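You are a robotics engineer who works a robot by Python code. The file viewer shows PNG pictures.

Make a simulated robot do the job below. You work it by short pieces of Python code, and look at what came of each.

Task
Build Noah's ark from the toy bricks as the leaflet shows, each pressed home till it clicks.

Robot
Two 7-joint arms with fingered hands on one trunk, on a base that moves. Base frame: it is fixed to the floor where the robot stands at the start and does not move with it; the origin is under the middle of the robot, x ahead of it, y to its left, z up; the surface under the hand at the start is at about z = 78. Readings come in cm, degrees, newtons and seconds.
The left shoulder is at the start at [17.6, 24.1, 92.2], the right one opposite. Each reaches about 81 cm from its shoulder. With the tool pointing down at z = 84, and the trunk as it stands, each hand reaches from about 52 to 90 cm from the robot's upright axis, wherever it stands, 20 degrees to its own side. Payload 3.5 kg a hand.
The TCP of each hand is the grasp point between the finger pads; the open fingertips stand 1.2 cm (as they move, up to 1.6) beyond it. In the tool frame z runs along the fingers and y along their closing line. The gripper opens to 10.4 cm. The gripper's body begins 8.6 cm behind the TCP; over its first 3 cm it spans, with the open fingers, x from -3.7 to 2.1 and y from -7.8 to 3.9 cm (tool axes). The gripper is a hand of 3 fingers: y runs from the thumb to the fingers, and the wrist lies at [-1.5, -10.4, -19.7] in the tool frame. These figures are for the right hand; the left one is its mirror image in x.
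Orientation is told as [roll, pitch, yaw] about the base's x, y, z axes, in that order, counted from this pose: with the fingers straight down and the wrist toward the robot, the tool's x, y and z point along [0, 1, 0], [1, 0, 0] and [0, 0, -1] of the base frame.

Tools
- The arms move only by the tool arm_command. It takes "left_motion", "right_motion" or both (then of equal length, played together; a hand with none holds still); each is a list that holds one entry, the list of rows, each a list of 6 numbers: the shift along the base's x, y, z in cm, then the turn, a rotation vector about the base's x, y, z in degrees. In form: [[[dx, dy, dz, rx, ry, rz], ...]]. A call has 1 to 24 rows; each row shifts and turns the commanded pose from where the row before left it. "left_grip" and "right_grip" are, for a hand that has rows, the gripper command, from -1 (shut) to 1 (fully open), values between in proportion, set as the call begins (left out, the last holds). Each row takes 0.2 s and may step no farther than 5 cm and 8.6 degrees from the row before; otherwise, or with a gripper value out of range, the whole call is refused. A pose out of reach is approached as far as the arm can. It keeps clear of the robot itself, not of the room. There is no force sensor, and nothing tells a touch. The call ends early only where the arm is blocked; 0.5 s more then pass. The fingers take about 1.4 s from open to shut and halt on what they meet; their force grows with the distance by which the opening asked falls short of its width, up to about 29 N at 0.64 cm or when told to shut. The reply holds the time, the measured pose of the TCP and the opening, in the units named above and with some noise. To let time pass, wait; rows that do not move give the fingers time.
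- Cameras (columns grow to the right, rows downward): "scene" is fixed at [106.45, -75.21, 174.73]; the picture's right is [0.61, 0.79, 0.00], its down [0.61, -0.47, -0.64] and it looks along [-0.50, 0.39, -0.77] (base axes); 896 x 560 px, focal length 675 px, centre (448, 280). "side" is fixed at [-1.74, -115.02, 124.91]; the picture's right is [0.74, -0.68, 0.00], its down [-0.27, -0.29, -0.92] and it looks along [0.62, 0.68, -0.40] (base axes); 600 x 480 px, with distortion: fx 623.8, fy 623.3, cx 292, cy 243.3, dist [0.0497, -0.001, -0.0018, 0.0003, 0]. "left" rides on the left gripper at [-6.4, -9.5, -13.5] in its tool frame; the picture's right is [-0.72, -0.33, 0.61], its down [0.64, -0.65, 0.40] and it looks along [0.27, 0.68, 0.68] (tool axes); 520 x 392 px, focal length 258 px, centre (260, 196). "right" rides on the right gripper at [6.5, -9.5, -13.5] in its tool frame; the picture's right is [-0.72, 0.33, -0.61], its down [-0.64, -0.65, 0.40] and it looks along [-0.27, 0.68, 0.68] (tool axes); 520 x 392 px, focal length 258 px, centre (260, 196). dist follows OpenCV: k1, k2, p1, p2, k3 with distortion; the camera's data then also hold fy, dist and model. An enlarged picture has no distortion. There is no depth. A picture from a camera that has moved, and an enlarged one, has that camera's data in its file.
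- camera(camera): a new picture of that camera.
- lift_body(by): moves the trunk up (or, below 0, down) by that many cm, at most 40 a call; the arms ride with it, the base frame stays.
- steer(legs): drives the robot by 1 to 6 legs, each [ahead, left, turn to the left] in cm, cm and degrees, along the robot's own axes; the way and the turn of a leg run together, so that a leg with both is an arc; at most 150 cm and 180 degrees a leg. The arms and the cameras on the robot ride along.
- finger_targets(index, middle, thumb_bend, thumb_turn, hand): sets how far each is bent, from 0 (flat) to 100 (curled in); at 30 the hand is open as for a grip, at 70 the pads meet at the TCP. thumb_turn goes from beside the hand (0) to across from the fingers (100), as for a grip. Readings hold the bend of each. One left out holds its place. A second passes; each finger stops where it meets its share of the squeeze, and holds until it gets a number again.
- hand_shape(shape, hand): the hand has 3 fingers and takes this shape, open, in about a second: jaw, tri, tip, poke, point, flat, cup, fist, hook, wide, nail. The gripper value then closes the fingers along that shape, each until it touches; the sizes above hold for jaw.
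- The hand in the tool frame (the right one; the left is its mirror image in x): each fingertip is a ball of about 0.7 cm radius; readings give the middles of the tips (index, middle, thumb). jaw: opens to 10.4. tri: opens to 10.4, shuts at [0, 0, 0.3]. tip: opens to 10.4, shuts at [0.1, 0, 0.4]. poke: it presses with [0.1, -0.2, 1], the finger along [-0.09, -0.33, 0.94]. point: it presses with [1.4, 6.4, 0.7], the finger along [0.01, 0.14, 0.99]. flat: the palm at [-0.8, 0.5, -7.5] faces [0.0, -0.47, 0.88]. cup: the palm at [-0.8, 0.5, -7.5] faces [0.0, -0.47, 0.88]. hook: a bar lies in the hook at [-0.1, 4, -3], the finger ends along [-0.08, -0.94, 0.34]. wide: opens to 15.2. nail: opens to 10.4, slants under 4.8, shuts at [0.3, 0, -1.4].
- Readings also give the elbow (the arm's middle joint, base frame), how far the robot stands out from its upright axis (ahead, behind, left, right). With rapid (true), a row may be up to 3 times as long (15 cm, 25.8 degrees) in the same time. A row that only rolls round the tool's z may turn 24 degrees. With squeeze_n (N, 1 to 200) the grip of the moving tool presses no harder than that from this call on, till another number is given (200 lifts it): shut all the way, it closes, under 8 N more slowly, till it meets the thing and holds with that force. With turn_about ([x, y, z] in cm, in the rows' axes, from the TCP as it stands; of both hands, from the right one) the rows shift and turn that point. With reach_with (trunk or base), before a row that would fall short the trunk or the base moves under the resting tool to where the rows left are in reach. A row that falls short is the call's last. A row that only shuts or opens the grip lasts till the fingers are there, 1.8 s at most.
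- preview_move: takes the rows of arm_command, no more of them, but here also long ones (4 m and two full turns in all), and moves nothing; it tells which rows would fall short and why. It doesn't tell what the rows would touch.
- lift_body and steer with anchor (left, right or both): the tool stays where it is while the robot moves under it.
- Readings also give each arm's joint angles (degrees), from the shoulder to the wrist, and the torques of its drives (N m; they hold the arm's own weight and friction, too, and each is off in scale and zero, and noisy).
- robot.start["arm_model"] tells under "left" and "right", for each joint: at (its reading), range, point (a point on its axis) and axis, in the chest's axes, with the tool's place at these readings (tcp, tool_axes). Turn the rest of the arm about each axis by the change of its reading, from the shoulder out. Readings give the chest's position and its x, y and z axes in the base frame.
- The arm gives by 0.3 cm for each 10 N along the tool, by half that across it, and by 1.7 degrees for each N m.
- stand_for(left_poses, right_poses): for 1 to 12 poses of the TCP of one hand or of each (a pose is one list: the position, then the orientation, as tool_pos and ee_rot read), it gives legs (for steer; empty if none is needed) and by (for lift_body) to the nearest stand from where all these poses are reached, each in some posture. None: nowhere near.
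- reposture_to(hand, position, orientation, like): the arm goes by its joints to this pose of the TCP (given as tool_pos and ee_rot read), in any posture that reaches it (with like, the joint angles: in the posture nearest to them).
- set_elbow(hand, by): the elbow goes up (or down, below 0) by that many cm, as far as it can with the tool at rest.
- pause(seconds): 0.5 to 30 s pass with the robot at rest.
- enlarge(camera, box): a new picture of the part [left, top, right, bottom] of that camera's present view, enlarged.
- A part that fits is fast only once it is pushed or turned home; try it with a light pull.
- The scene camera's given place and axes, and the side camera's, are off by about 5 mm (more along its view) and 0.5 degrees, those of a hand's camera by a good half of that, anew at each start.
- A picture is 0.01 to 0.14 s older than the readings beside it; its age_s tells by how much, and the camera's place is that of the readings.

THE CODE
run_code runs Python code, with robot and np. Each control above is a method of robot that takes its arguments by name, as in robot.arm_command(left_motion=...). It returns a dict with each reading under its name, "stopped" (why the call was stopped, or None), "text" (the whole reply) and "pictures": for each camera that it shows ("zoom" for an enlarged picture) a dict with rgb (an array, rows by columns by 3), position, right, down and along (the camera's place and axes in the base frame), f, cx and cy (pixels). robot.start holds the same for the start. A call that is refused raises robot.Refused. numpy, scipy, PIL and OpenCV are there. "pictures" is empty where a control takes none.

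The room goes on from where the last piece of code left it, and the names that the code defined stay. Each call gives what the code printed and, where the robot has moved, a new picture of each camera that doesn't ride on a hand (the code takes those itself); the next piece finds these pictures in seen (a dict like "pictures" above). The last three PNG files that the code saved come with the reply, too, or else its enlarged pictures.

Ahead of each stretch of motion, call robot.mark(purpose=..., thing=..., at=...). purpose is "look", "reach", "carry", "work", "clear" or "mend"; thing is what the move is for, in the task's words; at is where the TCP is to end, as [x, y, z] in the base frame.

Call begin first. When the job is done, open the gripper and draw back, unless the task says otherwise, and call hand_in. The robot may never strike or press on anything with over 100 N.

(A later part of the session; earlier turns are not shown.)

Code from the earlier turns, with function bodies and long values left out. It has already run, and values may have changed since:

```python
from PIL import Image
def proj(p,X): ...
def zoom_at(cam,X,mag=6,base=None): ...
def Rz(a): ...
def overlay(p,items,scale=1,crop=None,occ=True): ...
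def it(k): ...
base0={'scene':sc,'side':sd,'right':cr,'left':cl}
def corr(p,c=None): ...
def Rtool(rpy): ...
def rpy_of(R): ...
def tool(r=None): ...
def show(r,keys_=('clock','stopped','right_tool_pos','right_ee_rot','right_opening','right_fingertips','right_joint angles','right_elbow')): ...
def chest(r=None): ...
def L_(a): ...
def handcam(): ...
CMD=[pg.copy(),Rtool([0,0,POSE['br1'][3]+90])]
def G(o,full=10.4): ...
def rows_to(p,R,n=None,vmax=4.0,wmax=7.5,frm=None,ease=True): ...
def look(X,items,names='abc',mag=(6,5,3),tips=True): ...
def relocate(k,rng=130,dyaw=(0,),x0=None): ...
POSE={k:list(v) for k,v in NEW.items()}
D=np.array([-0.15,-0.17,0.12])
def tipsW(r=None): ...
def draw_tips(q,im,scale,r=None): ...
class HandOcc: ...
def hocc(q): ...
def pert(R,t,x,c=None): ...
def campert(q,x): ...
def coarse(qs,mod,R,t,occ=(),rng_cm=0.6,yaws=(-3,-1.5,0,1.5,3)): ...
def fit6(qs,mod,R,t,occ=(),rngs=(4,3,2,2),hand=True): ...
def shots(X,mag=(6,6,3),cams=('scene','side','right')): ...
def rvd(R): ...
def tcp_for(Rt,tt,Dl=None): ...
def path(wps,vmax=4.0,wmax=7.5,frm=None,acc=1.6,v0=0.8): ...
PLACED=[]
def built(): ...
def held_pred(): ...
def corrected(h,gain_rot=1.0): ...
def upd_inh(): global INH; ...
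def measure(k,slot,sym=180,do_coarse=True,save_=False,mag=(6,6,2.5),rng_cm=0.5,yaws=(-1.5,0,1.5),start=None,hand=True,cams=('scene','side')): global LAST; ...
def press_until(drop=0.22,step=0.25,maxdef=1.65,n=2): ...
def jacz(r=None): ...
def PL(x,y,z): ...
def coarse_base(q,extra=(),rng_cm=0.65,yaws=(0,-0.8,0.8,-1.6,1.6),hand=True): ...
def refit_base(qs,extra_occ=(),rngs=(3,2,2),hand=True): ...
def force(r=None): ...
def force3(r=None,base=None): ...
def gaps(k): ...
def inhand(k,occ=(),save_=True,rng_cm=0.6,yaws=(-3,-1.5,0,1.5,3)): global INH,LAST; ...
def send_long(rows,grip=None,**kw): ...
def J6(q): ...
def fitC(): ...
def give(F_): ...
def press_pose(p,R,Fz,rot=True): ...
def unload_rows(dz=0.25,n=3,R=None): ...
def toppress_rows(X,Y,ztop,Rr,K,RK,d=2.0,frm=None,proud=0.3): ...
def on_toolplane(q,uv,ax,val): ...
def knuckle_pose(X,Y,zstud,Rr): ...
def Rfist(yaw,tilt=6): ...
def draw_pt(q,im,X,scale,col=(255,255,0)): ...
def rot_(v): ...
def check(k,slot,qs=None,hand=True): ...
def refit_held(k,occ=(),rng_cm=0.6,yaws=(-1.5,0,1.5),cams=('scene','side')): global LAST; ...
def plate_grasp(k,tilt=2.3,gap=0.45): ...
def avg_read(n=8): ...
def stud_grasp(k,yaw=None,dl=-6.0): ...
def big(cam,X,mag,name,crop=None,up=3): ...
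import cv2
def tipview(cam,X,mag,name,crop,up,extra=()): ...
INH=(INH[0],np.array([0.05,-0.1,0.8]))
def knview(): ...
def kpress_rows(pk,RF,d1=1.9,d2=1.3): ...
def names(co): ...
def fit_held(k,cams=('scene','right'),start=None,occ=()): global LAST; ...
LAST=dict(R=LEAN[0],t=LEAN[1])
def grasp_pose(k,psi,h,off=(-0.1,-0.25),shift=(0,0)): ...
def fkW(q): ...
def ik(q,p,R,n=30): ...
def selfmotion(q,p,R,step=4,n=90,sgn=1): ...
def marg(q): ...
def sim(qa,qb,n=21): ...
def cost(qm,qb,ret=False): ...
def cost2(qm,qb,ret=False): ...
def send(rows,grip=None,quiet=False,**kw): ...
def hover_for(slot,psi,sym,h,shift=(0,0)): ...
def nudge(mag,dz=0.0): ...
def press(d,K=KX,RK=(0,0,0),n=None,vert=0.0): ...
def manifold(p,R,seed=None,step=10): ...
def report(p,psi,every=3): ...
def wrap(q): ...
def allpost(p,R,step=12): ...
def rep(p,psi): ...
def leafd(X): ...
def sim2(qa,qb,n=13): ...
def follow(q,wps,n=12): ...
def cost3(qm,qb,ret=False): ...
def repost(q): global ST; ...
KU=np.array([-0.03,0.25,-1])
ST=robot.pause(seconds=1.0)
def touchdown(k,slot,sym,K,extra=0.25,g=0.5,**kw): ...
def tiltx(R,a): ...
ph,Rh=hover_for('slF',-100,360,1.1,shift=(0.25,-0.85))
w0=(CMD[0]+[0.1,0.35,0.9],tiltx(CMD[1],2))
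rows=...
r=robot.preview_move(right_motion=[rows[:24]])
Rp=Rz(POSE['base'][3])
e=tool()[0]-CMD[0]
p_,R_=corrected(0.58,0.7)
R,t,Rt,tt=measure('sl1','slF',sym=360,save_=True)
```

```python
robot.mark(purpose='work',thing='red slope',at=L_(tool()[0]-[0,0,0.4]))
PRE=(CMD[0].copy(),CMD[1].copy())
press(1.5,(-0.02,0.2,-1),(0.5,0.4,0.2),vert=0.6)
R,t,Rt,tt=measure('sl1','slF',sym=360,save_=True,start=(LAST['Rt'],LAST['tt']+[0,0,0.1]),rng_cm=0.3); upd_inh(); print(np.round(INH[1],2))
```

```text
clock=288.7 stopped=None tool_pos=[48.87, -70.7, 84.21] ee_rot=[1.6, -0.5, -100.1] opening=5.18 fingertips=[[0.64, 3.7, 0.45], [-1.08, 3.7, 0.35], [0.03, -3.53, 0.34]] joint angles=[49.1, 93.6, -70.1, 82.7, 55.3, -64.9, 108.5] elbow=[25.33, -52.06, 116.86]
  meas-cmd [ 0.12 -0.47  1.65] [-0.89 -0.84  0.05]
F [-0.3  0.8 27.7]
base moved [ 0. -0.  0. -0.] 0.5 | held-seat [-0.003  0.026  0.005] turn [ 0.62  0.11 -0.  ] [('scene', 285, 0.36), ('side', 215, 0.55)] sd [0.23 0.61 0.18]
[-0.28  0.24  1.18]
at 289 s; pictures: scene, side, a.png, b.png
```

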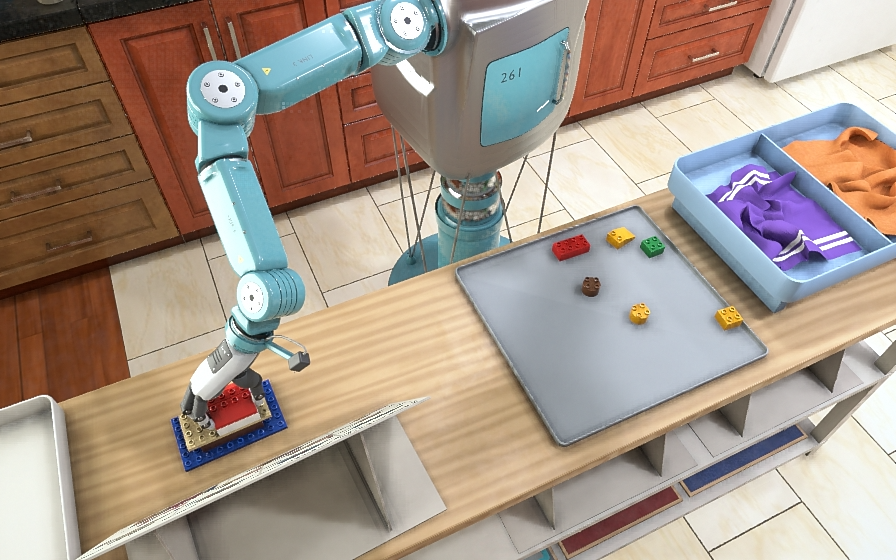

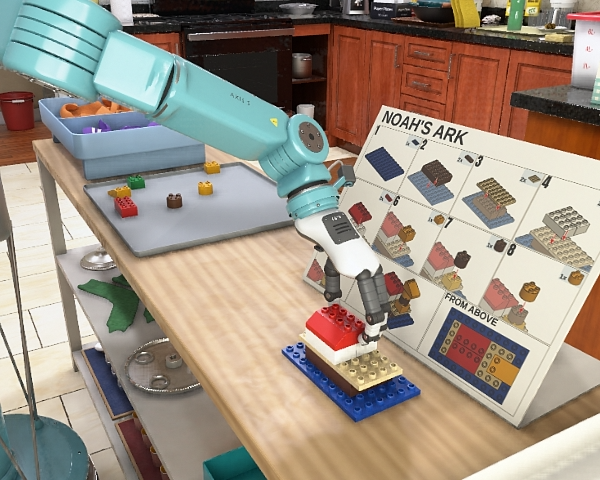

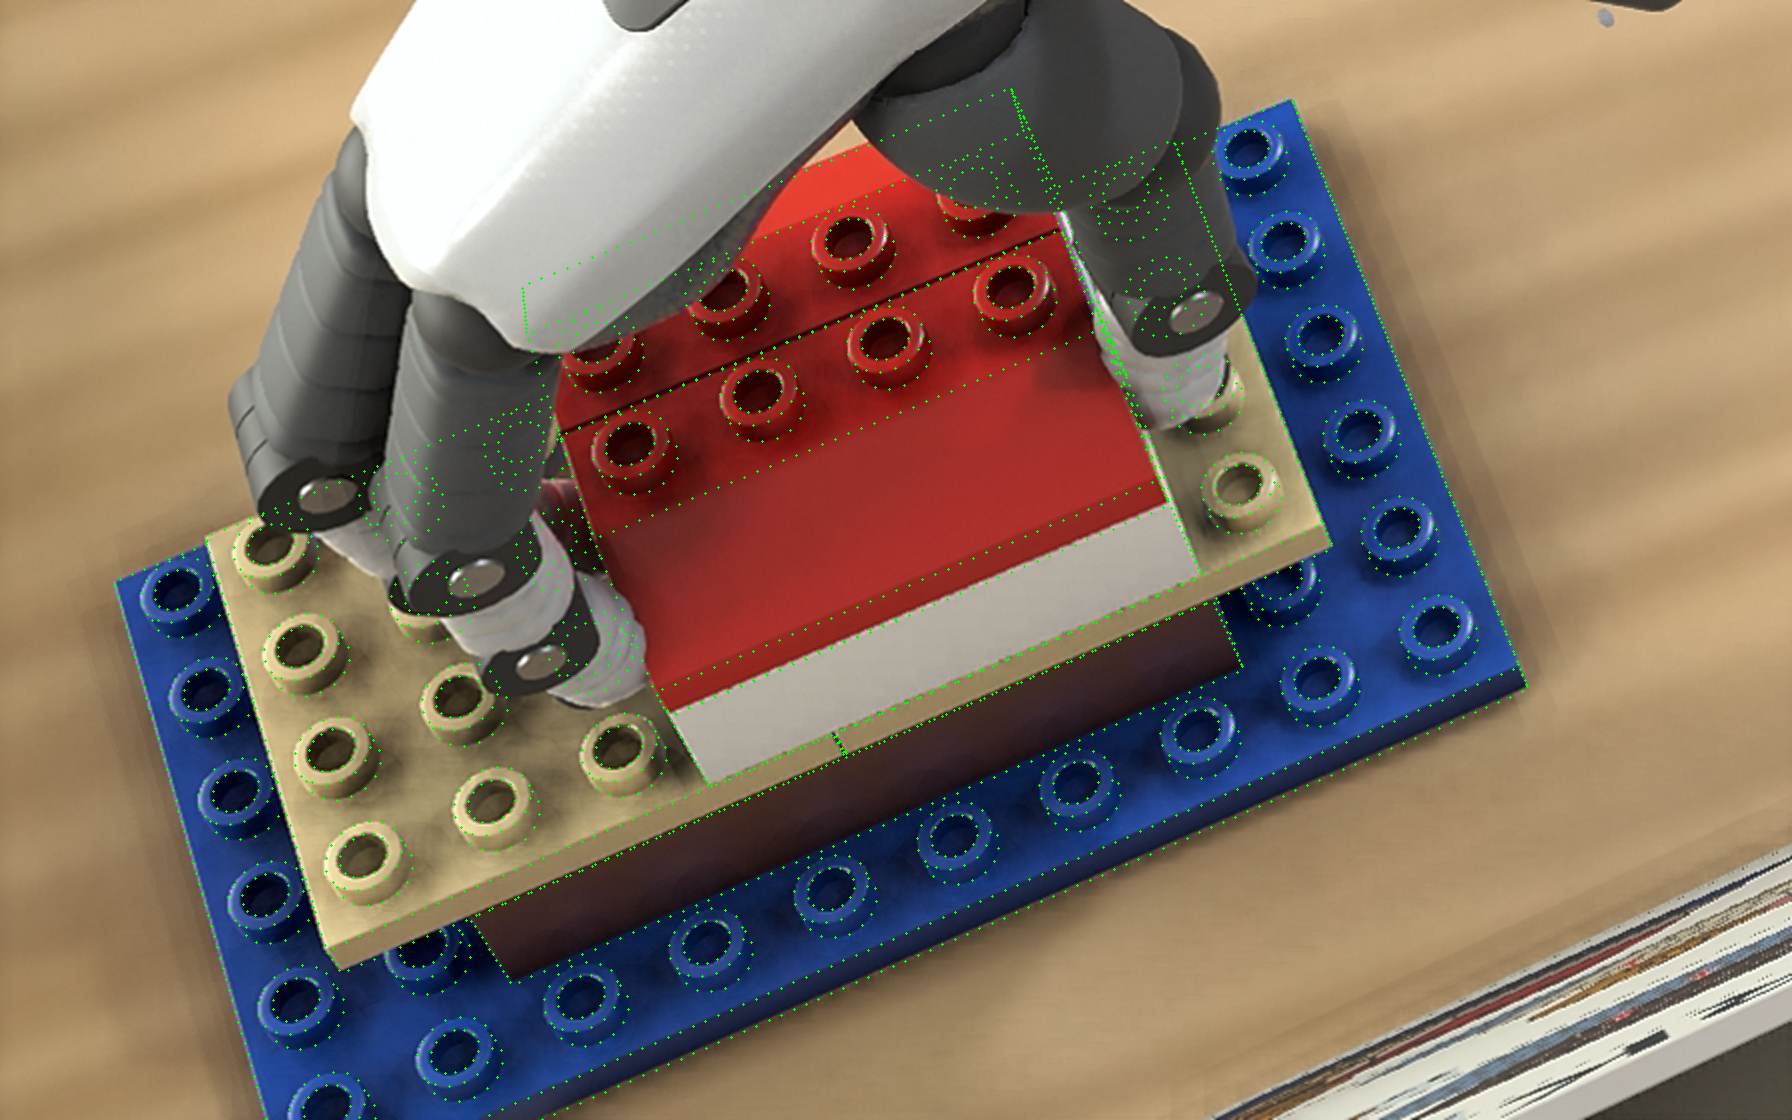

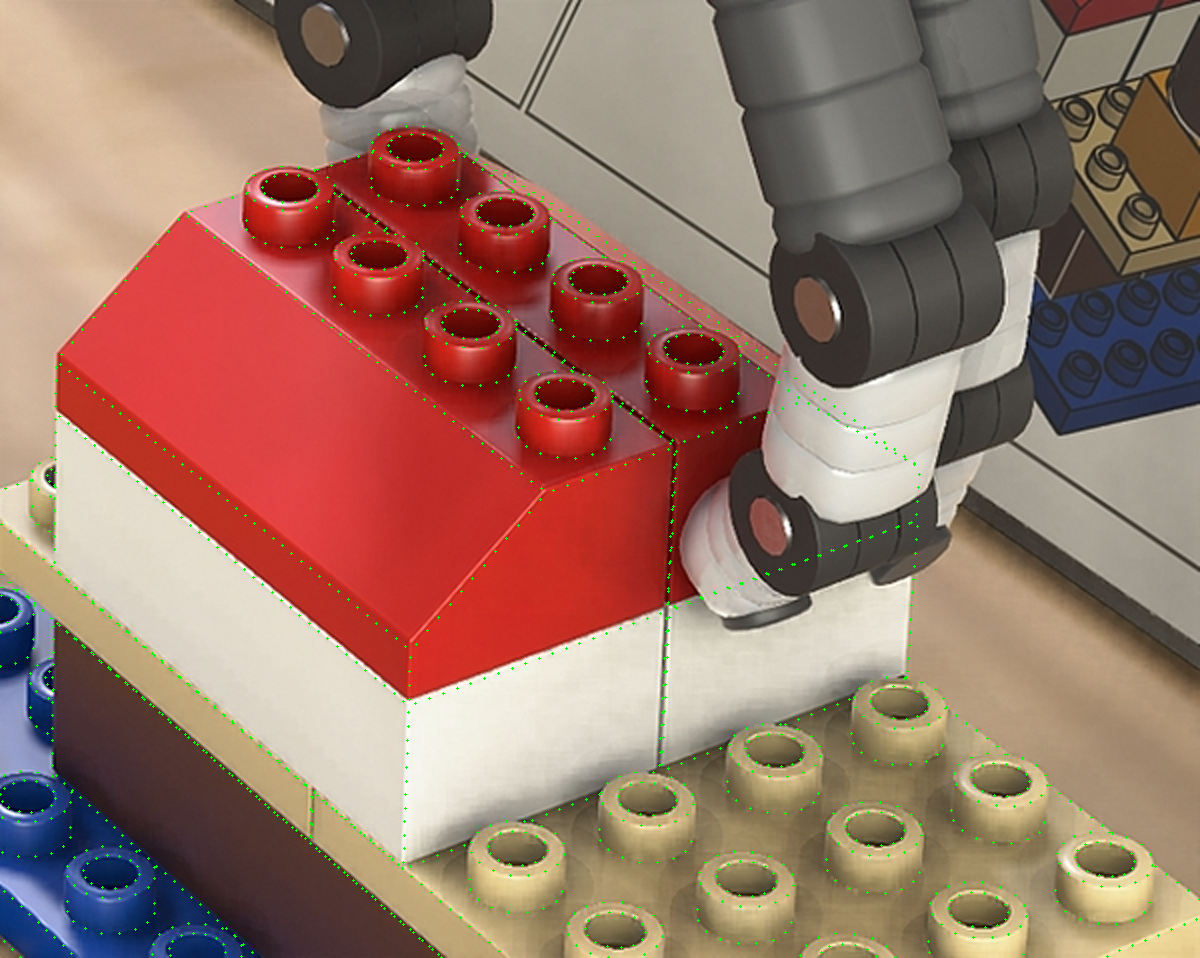

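```python
PLACED.append(('sl1','slF'))
pm,Rm=tool()
robot.mark(purpose='clear',thing='red slope',at=L_(pm+[0,0,5]))
send(rows_to(pm+[-0.08,0.08,0.1],PRE[1],n=4,ease=False)); print(force3()[0])
send([[0]*6],G(8.0))
for k,n in (('ye','a'),('head','b'),('rb','c'),('ry',None)):
    x,err,sco,pic=relocate(k,rng=30,dyaw=(-2,0,2)); print(k,np.round(x,2),err,sco); POSE[k]=x
    if n: Image.fromarray(overlay(pic,[it(k)],1.5)).save(n+'.png')
pg,Rg=grasp_pose('ye',POSE['ye'][3],2.05,off=(-0.15,-0.15)); print(pg)
for h in (0,3,6):
    q_,e=ik(np.array([95,5,-100,30,35,-70,97.]),pg+[0,0,h],Rg,80); print(h,np.round(q_),e, np.linalg.norm(pg+[0,0,h]+Rg@[-1.5,-10.4,-19.7]-(chest()[0]+chest()[1]@[2,-24.05,0])))
```

```text
clock=289.9 stopped=None tool_pos=[48.94, -70.77, 84.43] ee_rot=[1.6, -0.4, -100.5] opening=5.2 fingertips=[[0.64, 3.7, 0.45], [-1.1, 3.63, 0.34], [0.03, -3.53, 0.34]] joint angles=[49.2, 94.0, -69.6, 83.4, 55.5, -65.8, 108.6] elbow=[25.57, -52.34, 117.12]
  meas-cmd [ 0.15 -0.15  0.12] [-0.04 -0.26 -0.05]
[ 0.5 -0.4 -1.3]
clock=291.4 stopped=None tool_pos=[48.9, -70.76, 84.44] ee_rot=[1.5, -0.4, -100.4] opening=7.99 fingertips=[[0.68, 4.81, 0.48], [-1.06, 4.79, 0.45], [0.01, -4.83, 0.34]] joint angles=[49.1, 94.1, -69.6, 83.4, 55.5, -65.8, 108.6] elbow=[25.57, -52.34, 117.12]
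  meas-cmd [ 0.11 -0.14  0.13] [-0.03 -0.16  0.05]
ye [ 82.54   6.17  78.17 -18.78] 0.2539693676651456 5.402160538409172
head [  57.52    5.81   78.17 -180.61] 0.47255214900835724 4.915663391754166
rb [ 62.86  -7.9   78.17 -41.6 ] 0.25417208442697853 4.50392916454451
ry [ 72.37  -5.57  78.17 -17.88] 0.2503250624830947 5.500675977035821
[82.57990569  6.09290451 80.34218859]
0 [  82.  -21. -100.   20.   50.  -60.   77.] 0.010547698234597155 59.14002191015417
3 [ 83. -30. -98.   1.  55. -57.  66.] 0.0004667470298434684 58.362118905109156
6 [ 88. -18. -94.  28.  49. -67.  76.] 4.298818435678322e-07 57.72981599359802
at 291 s; pictures: scene, side, a.png, b.png, c.png
```

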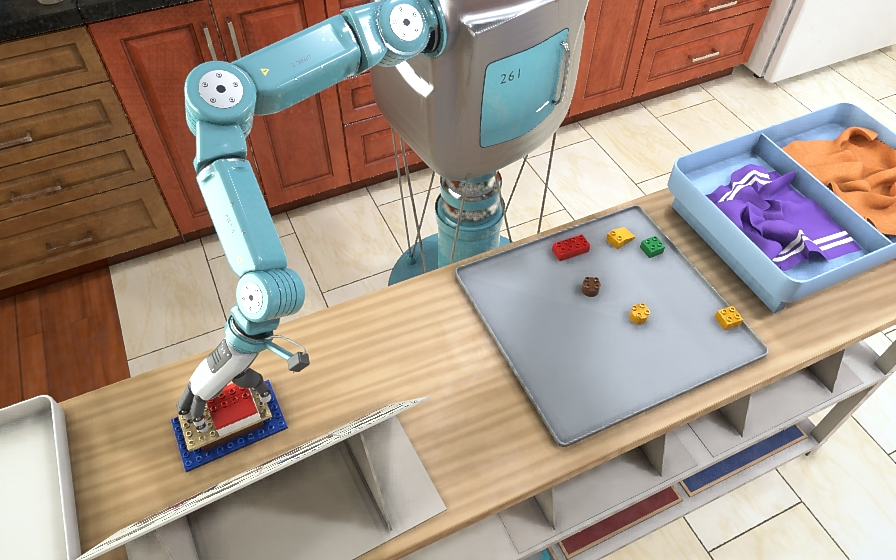

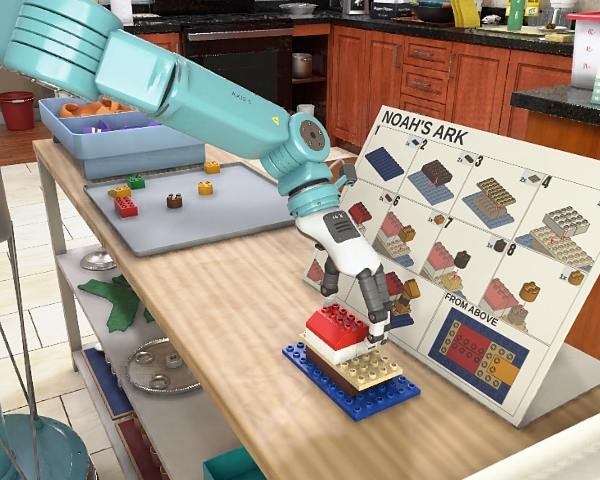

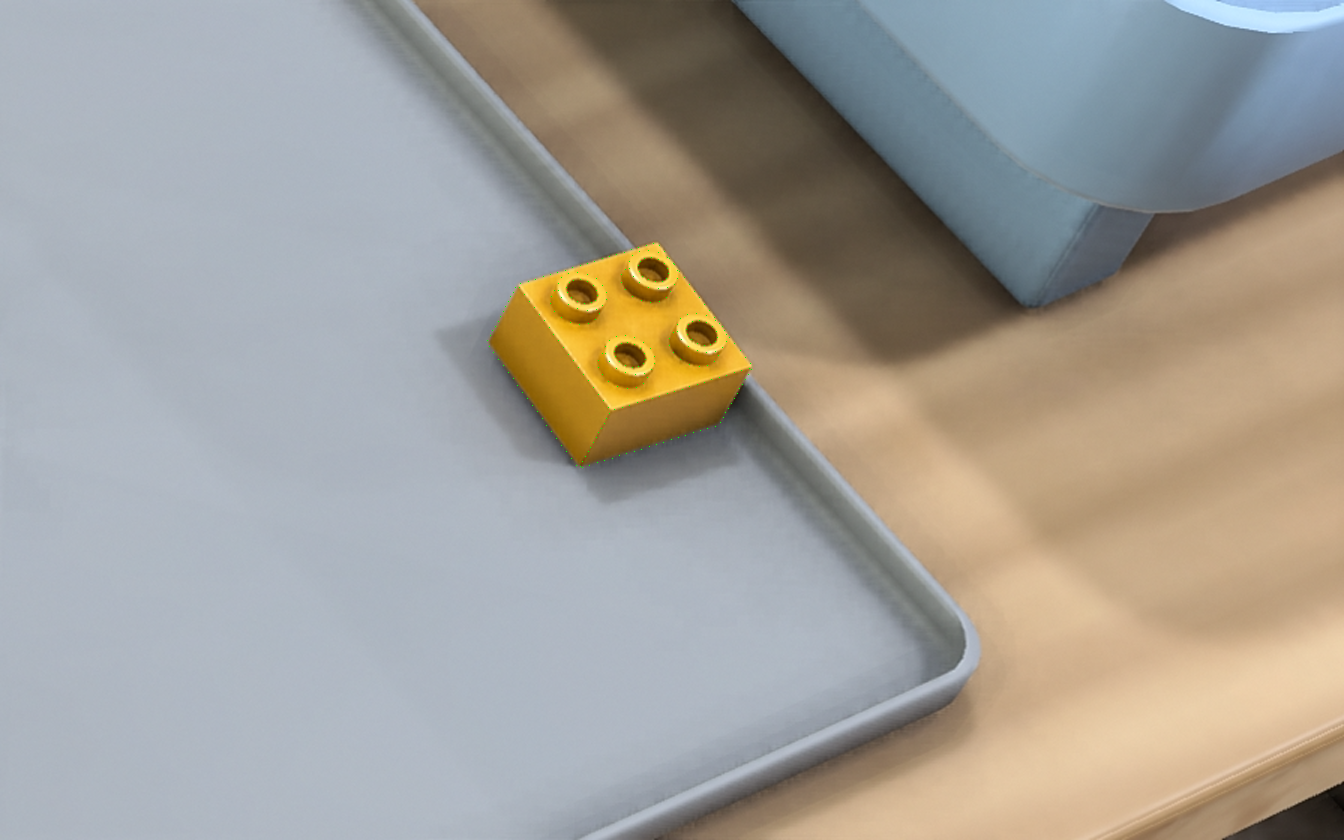

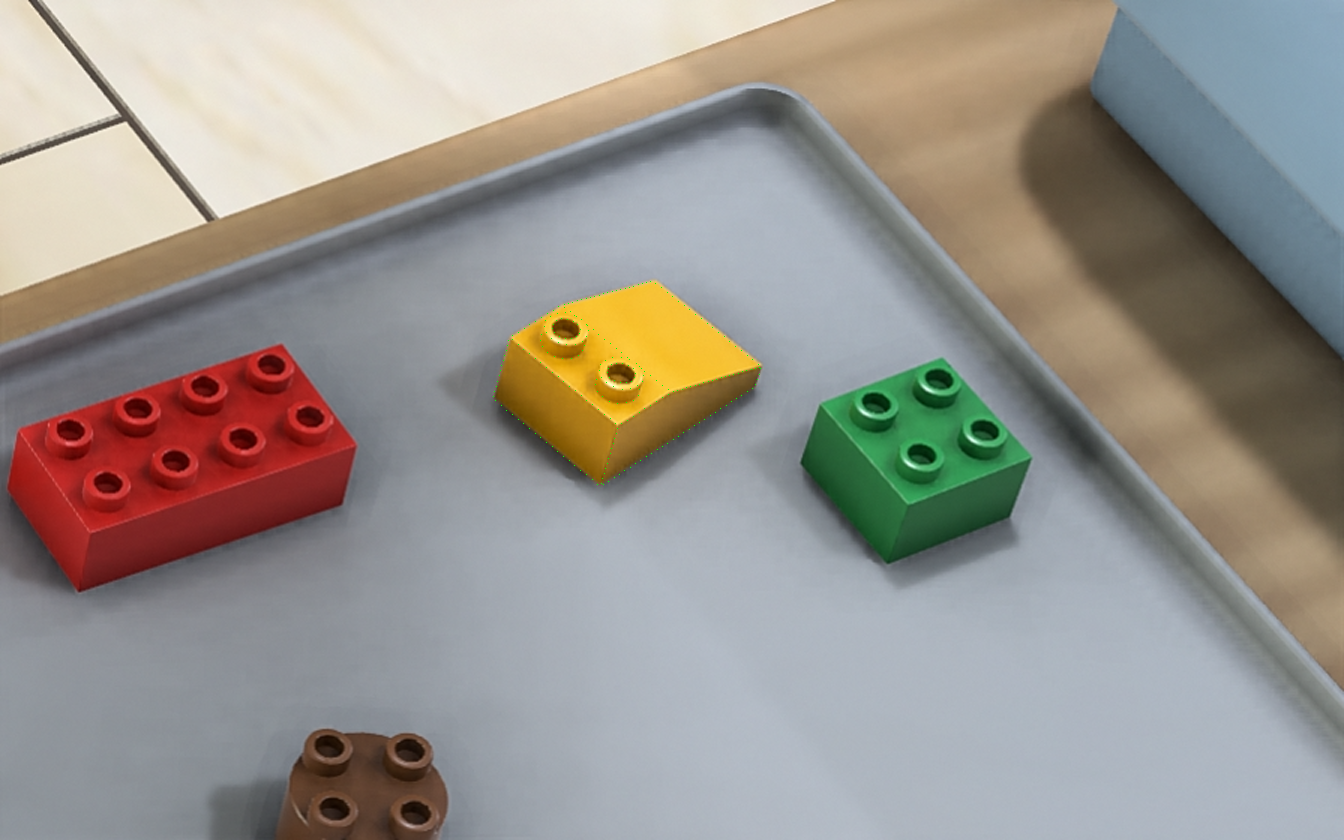

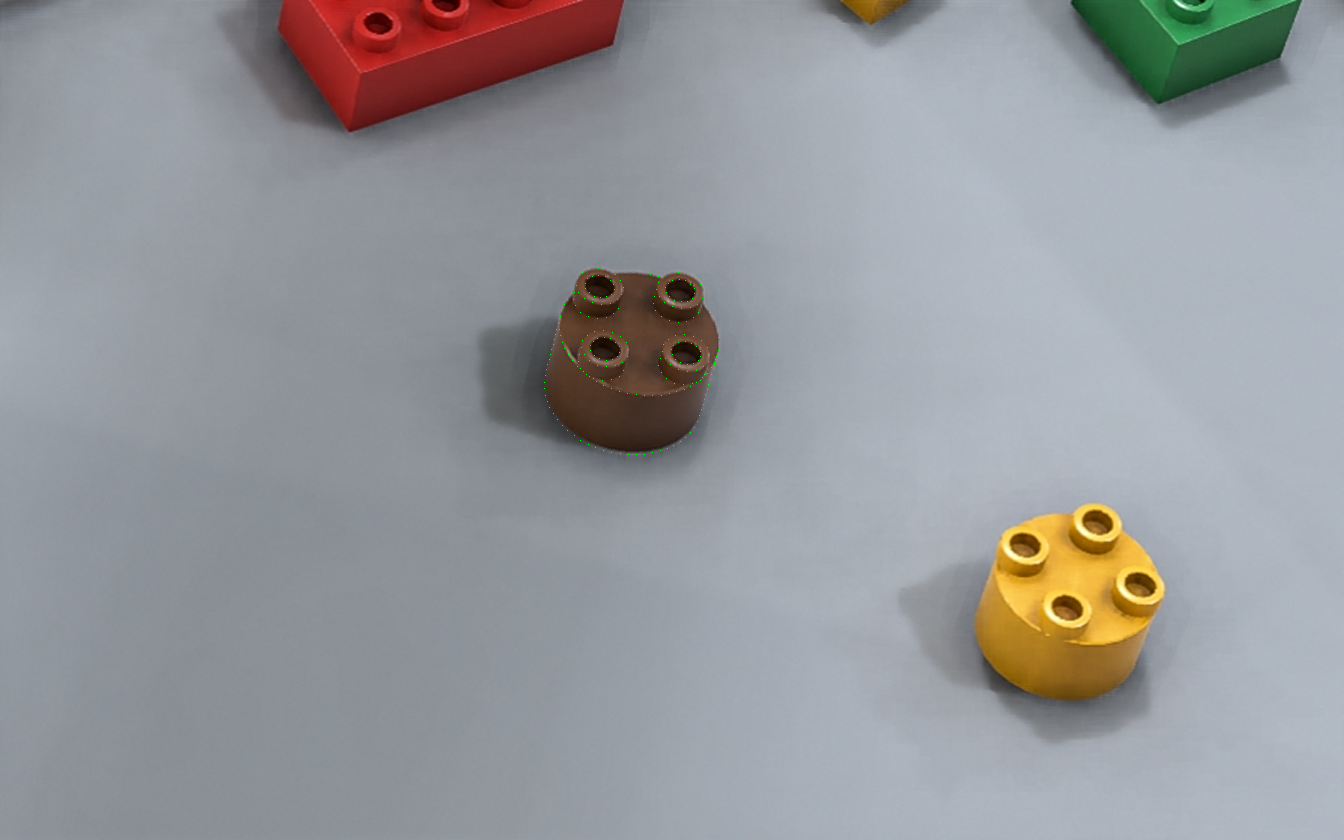

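```python
qa=corr(zoom_at('scene',np.array([72,18,86.]),3,base0['scene'])); qb_=corr(zoom_at('side',np.array([72,18,86.]),4,base0['side']))
def draw_pts(q,pts,name,up=1.5):
    im=cv2.resize(np.ascontiguousarray(q['rgb']),None,fx=up,fy=up,interpolation=cv2.INTER_CUBIC)
    for P_,col in pts:
        u=(np.array(proj(q,np.array(P_,float))).ravel()+0.5)*up; cv2.circle(im,(int(u[0]),int(u[1])),3,col,-1)
    Image.fromarray(im).save(name+'.png')
camW=pg+Rg@np.array([6.5,-9.5,-13.5]); print(camW)
pts=[(camW,(255,0,255))]+[((camW[0],camW[1],z),(0,255,0)) for z in np.arange(78,93,2)]
draw_pts(qa,pts,'a'); draw_pts(qb_,pts,'b')
ph_=np.array(POSE['head'][:3])+[0,0,1.8]
for psi in (179.4,89.4,-90.6,-0.6): rep(ph_,psi)
```

```text
[75.67863457 15.30552937 93.84218859]
[57.5  5.8 80. ] 179.4
    ('dn', 'w-') 23 elbow z 102 115 best [  79.   -9.  -92.   48.  105.  -97. -122.] [ 52. -14. 106.] 14
    ('dn', 'w+') 23 elbow z 102 115 best [ 79.  -9. -92.  48. -75.  97.  58.] [ 52. -14. 106.] 14
[57.5  5.8 80. ] 89.4
    ('dn', 'w-') 34 elbow z 89 122 best [ 75.  23. -93.  98.  76. -46. -16.] [ 51. -31. 105.] 46
    ('dn', 'w+') 42 elbow z 89 122 best [  37.    7.  -43.   98. -131.   84.  142.] [ 40. -24.  91.] 30
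[57.5  5.8 80. ] -90.6
    ('dn', 'w+') 4 elbow z 108 110 best [  83.  -19. -107.   62. -101.  109.   -5.] [ 51. -10. 108.] 4
[57.5  5.8 80. ] -0.6
    ('dn', 'w-') 26 elbow z 88 124 best [  85.    4. -111.  108.   34.  -89.  115.] [ 53. -22. 108.] 26
    ('dn', 'w+') 18 elbow z 88 124 best [  91.    2. -117.  108. -141.   85.  -59.] [ 54. -20. 111.] 23
at 291 s; pictures: a.png, b.png
```

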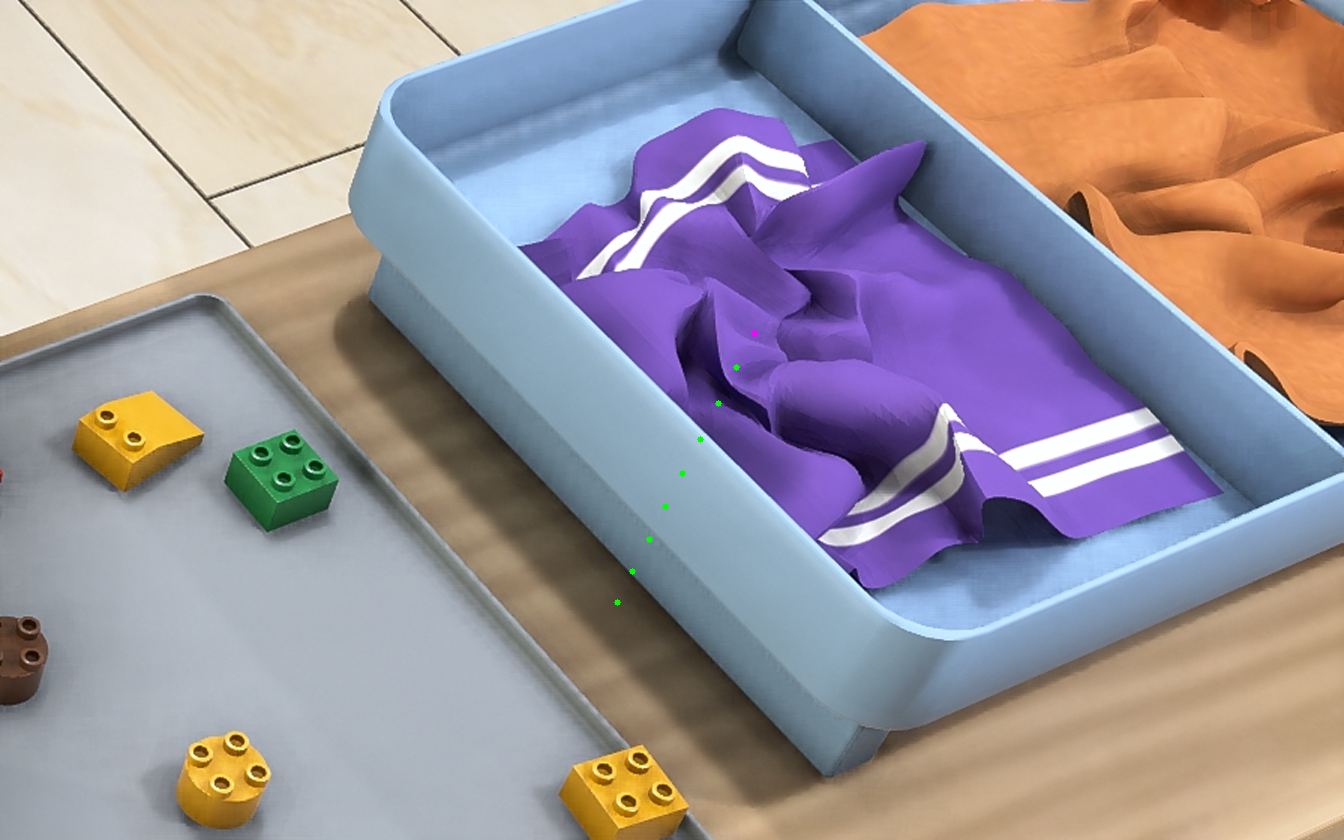

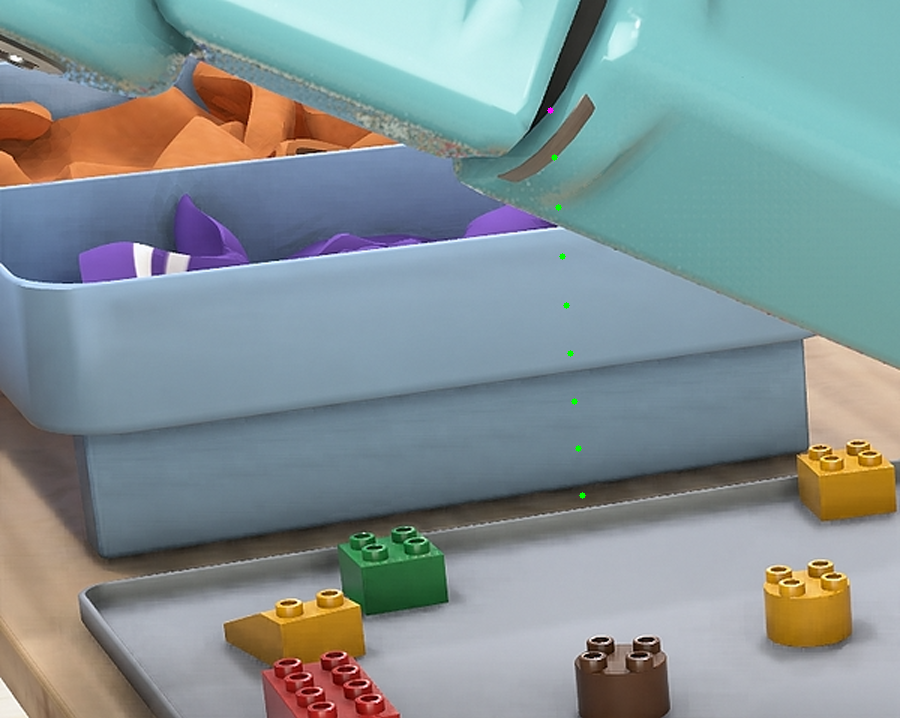

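```python
rows=path([(CMD[0]+[0,0,4.5],CMD[1]),((53,-45,90),Rtool([0,0,-55])),(pg+[-0.6,-0.4,9.2],Rg)],vmax=4.8,wmax=8.0)
r=robot.preview_move(right_motion=[rows[:24]]); print(len(rows),r['text'])
if 'every row' in r['text'] and len(rows)<=24:
    robot.mark(purpose='reach',thing='yellow 2x2 brick',at=L_(pg))
    send(rows,G(5.4))
    if not ST['stopped']:
        ST=robot.lift_body(by=-6); show(ST); print(ST['chest position'],ST['chest axes'],ST['left_tool_pos']); CMD[0],CMD[1]=tool(); gaps('ye')
qs=shots(PL(1.6,0,4.5),(6,6,2.5),('scene','side')); refit_base(qs); print(np.round(POSE['base'],2))
for k,s in PLACED[6:]: check(k,s,qs)
qs=look(np.array(POSE['ye'][:3])+[0,0,2],[it('ye')],mag=(6,6,2.5))
```

```text
22 every row is in reach
right fingertips at the last pose, as now bent (base frame): [[86.7, 4.6, 89.1], [86.3, 3.0, 89.1], [77.6, 7.1, 89.2]]
clock=296.2 stopped=None tool_pos=[81.99, 5.66, 89.54] ee_rot=[-0.1, 0.1, -18.6] opening=5.41 fingertips=[[0.56, 3.36, 0.31], [-1.17, 3.42, 0.42], [0.07, -3.48, 0.29]] joint angles=[85.9, -12.2, -79.3, 40.7, 35.9, -77.7, 75.1] elbow=[52.32, -13.03, 110.99]
  meas-cmd [ 0.01 -0.03 -0.  ] [-0.06  0.13  0.18]
clock=297.6 stopped=None tool_pos=[82.13, 5.53, 83.7] ee_rot=[0.0, 0.2, -18.6] opening=5.41 fingertips=[[0.56, 3.36, 0.31], [-1.17, 3.42, 0.42], [0.07, -3.48, 0.29]] joint angles=[74.4, -14.6, -49.1, 51.7, 3.6, -88.3, 63.9] elbow=[52.23, -12.3, 99.0]
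[24.21, 2.06, 111.16] [[0.9766, 0.0031, -0.2152], [-0.0032, 1.0, -0.0001], [0.2152, 0.0008, 0.9766]] [56.52, 4.37, 146.38]
tips in brick frame [[3.26, 0.04, 5.09], [3.33, -1.69, 4.98], [-3.58, -0.47, 5.13]]
[ 46.95 -72.    77.78  79.28]
slN off seat [0.001 0.032 0.036] turn [ 0.83  0.07 -0.02] [('scene', 350, 0.26), ('side', 322, 0.5)]
slF off seat [-0.007 -0.032  0.041] turn [-1.06  0.21 -0.05] [('scene', 390, 0.49), ('side', 269, 0.51)]
at 298 s; pictures: scene, side, a.png, b.png, c.png
```

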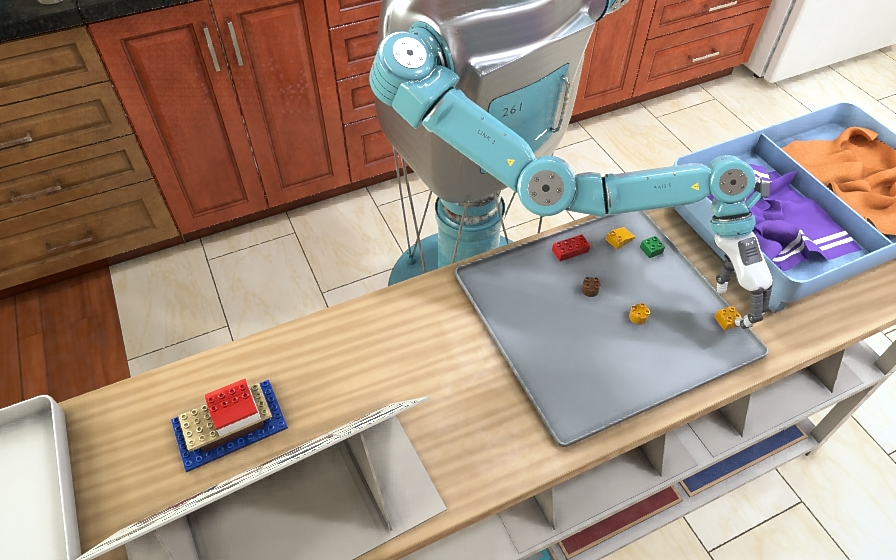

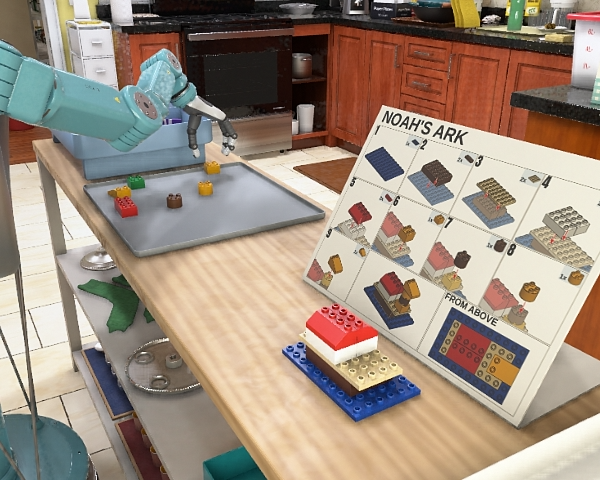

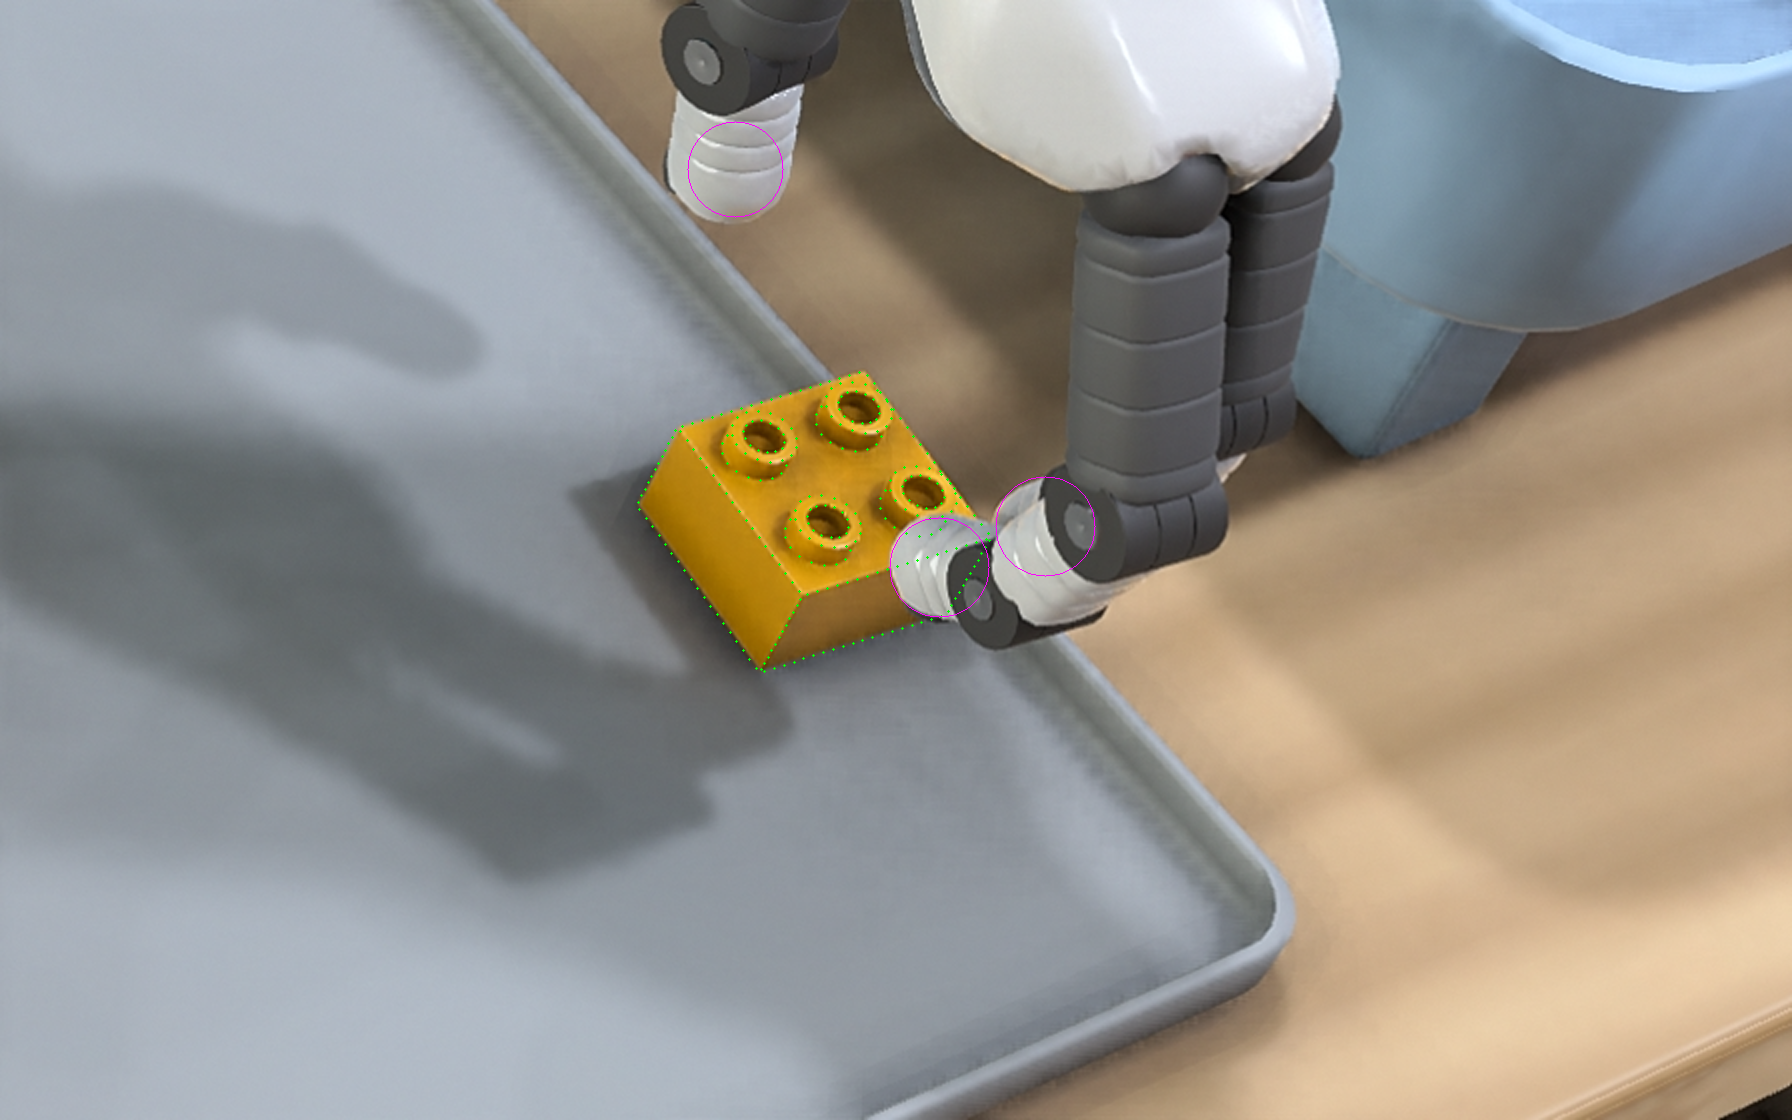

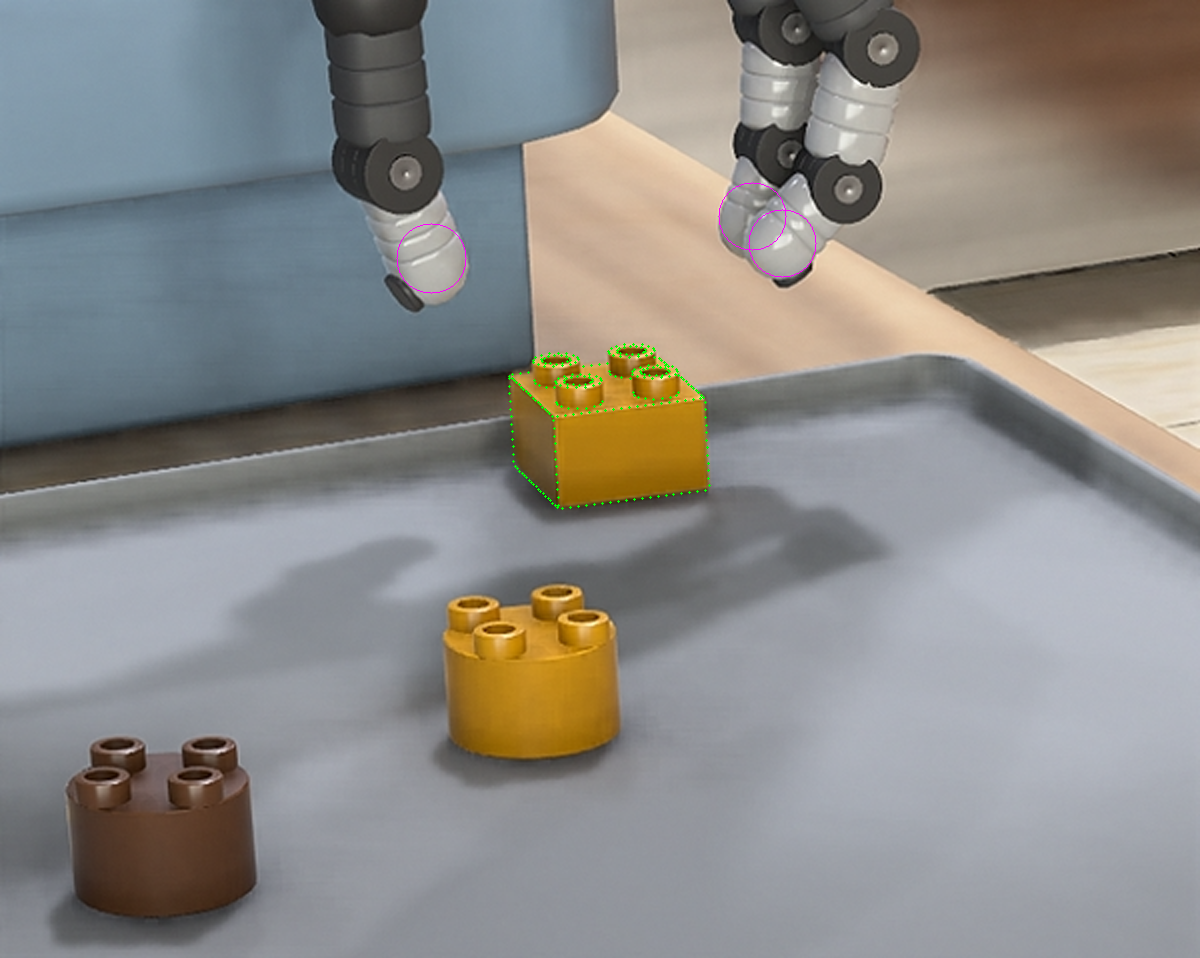

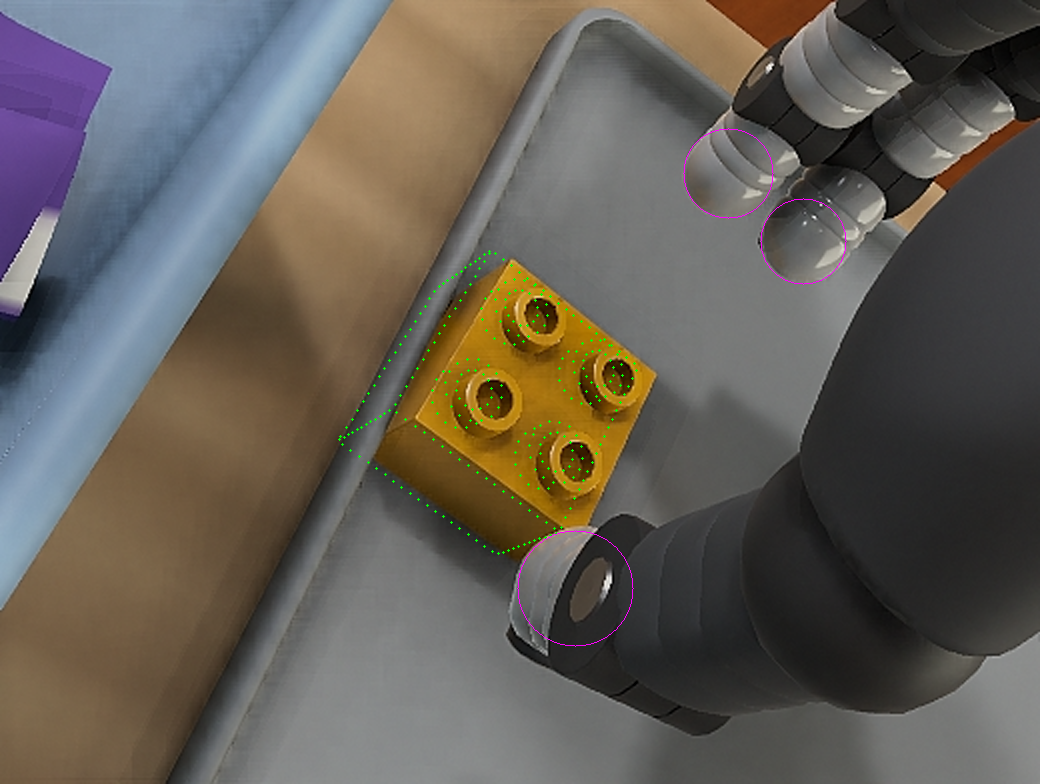

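```python
rows=path([(pg+[0,0,2.2],Rg),(pg,Rg)],vmax=2.0,acc=0.8,v0=0.6)
print(robot.preview_move(right_motion=[rows])['text'])
send(rows); gaps('ye')
T=(tipsW()-D-it('ye')[2])@it('ye')[1]
q=corr(zoom_at('scene',np.array(POSE['ye'][:3])+[0,0,2],6,base0['scene'])); im=overlay(q,[it('ye')],1.5); draw_tips(q,im,1.5); Image.fromarray(im).save('d.png')
if not ST['stopped'] and abs(T[:2,1].mean())<0.35 and T[0,2]<1.75:
    send([[0]*6],-1); gaps('ye'); print(ST['right_bend'])
    inhand('ye')
```

```text
every row is in reach
right fingertips at the last pose, as now bent (base frame): [[86.0, 5.6, 79.8], [85.4, 4.0, 79.8], [79.2, 7.3, 79.9]]
clock=298.8 stopped=None tool_pos=[82.63, 6.09, 80.16] ee_rot=[0.0, 0.2, -18.6] opening=5.41 fingertips=[[0.56, 3.36, 0.31], [-1.17, 3.42, 0.42], [0.07, -3.48, 0.29]] joint angles=[75.0, -15.6, -54.6, 44.2, 7.0, -81.7, 67.7] elbow=[52.2, -11.5, 99.02]
  meas-cmd [ 0.05 -0.   -0.18] [0.06 0.19 0.18]
tips in brick frame [[3.56, 0.73, 1.55], [3.62, -1.0, 1.44], [-3.28, 0.22, 1.59]]
clock=300.8 stopped=None tool_pos=[82.67, 6.09, 80.17] ee_rot=[0.0, 0.2, -18.6] opening=2.2 fingertips=[[0.91, 1.67, 0.48], [-1.1, 1.93, 0.29], [0.07, -2.33, 0.31]] joint angles=[75.1, -15.6, -54.6, 44.1, 7.0, -81.6, 67.6] elbow=[52.27, -11.68, 99.4]
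  meas-cmd [ 0.09 -0.   -0.17] [0.06 0.19 0.18]
tips in brick frame [[1.9, 1.09, 1.39], [2.17, -0.92, 1.58], [-2.1, 0.24, 1.58]]
[62.0, 61.0, 58.0, 100.0]
moved by [-0.14  0.1   0.03] [0.56 0.26 4.05] [('scene', 253, 0.47), ('side', 232, 0.51)] [0.01 0.02 0.01 0.51 0.55 0.47]
in hand [-0.13 -0.39  1.85]
at 301 s; pictures: scene, side, a.png, b.png, c.png
```

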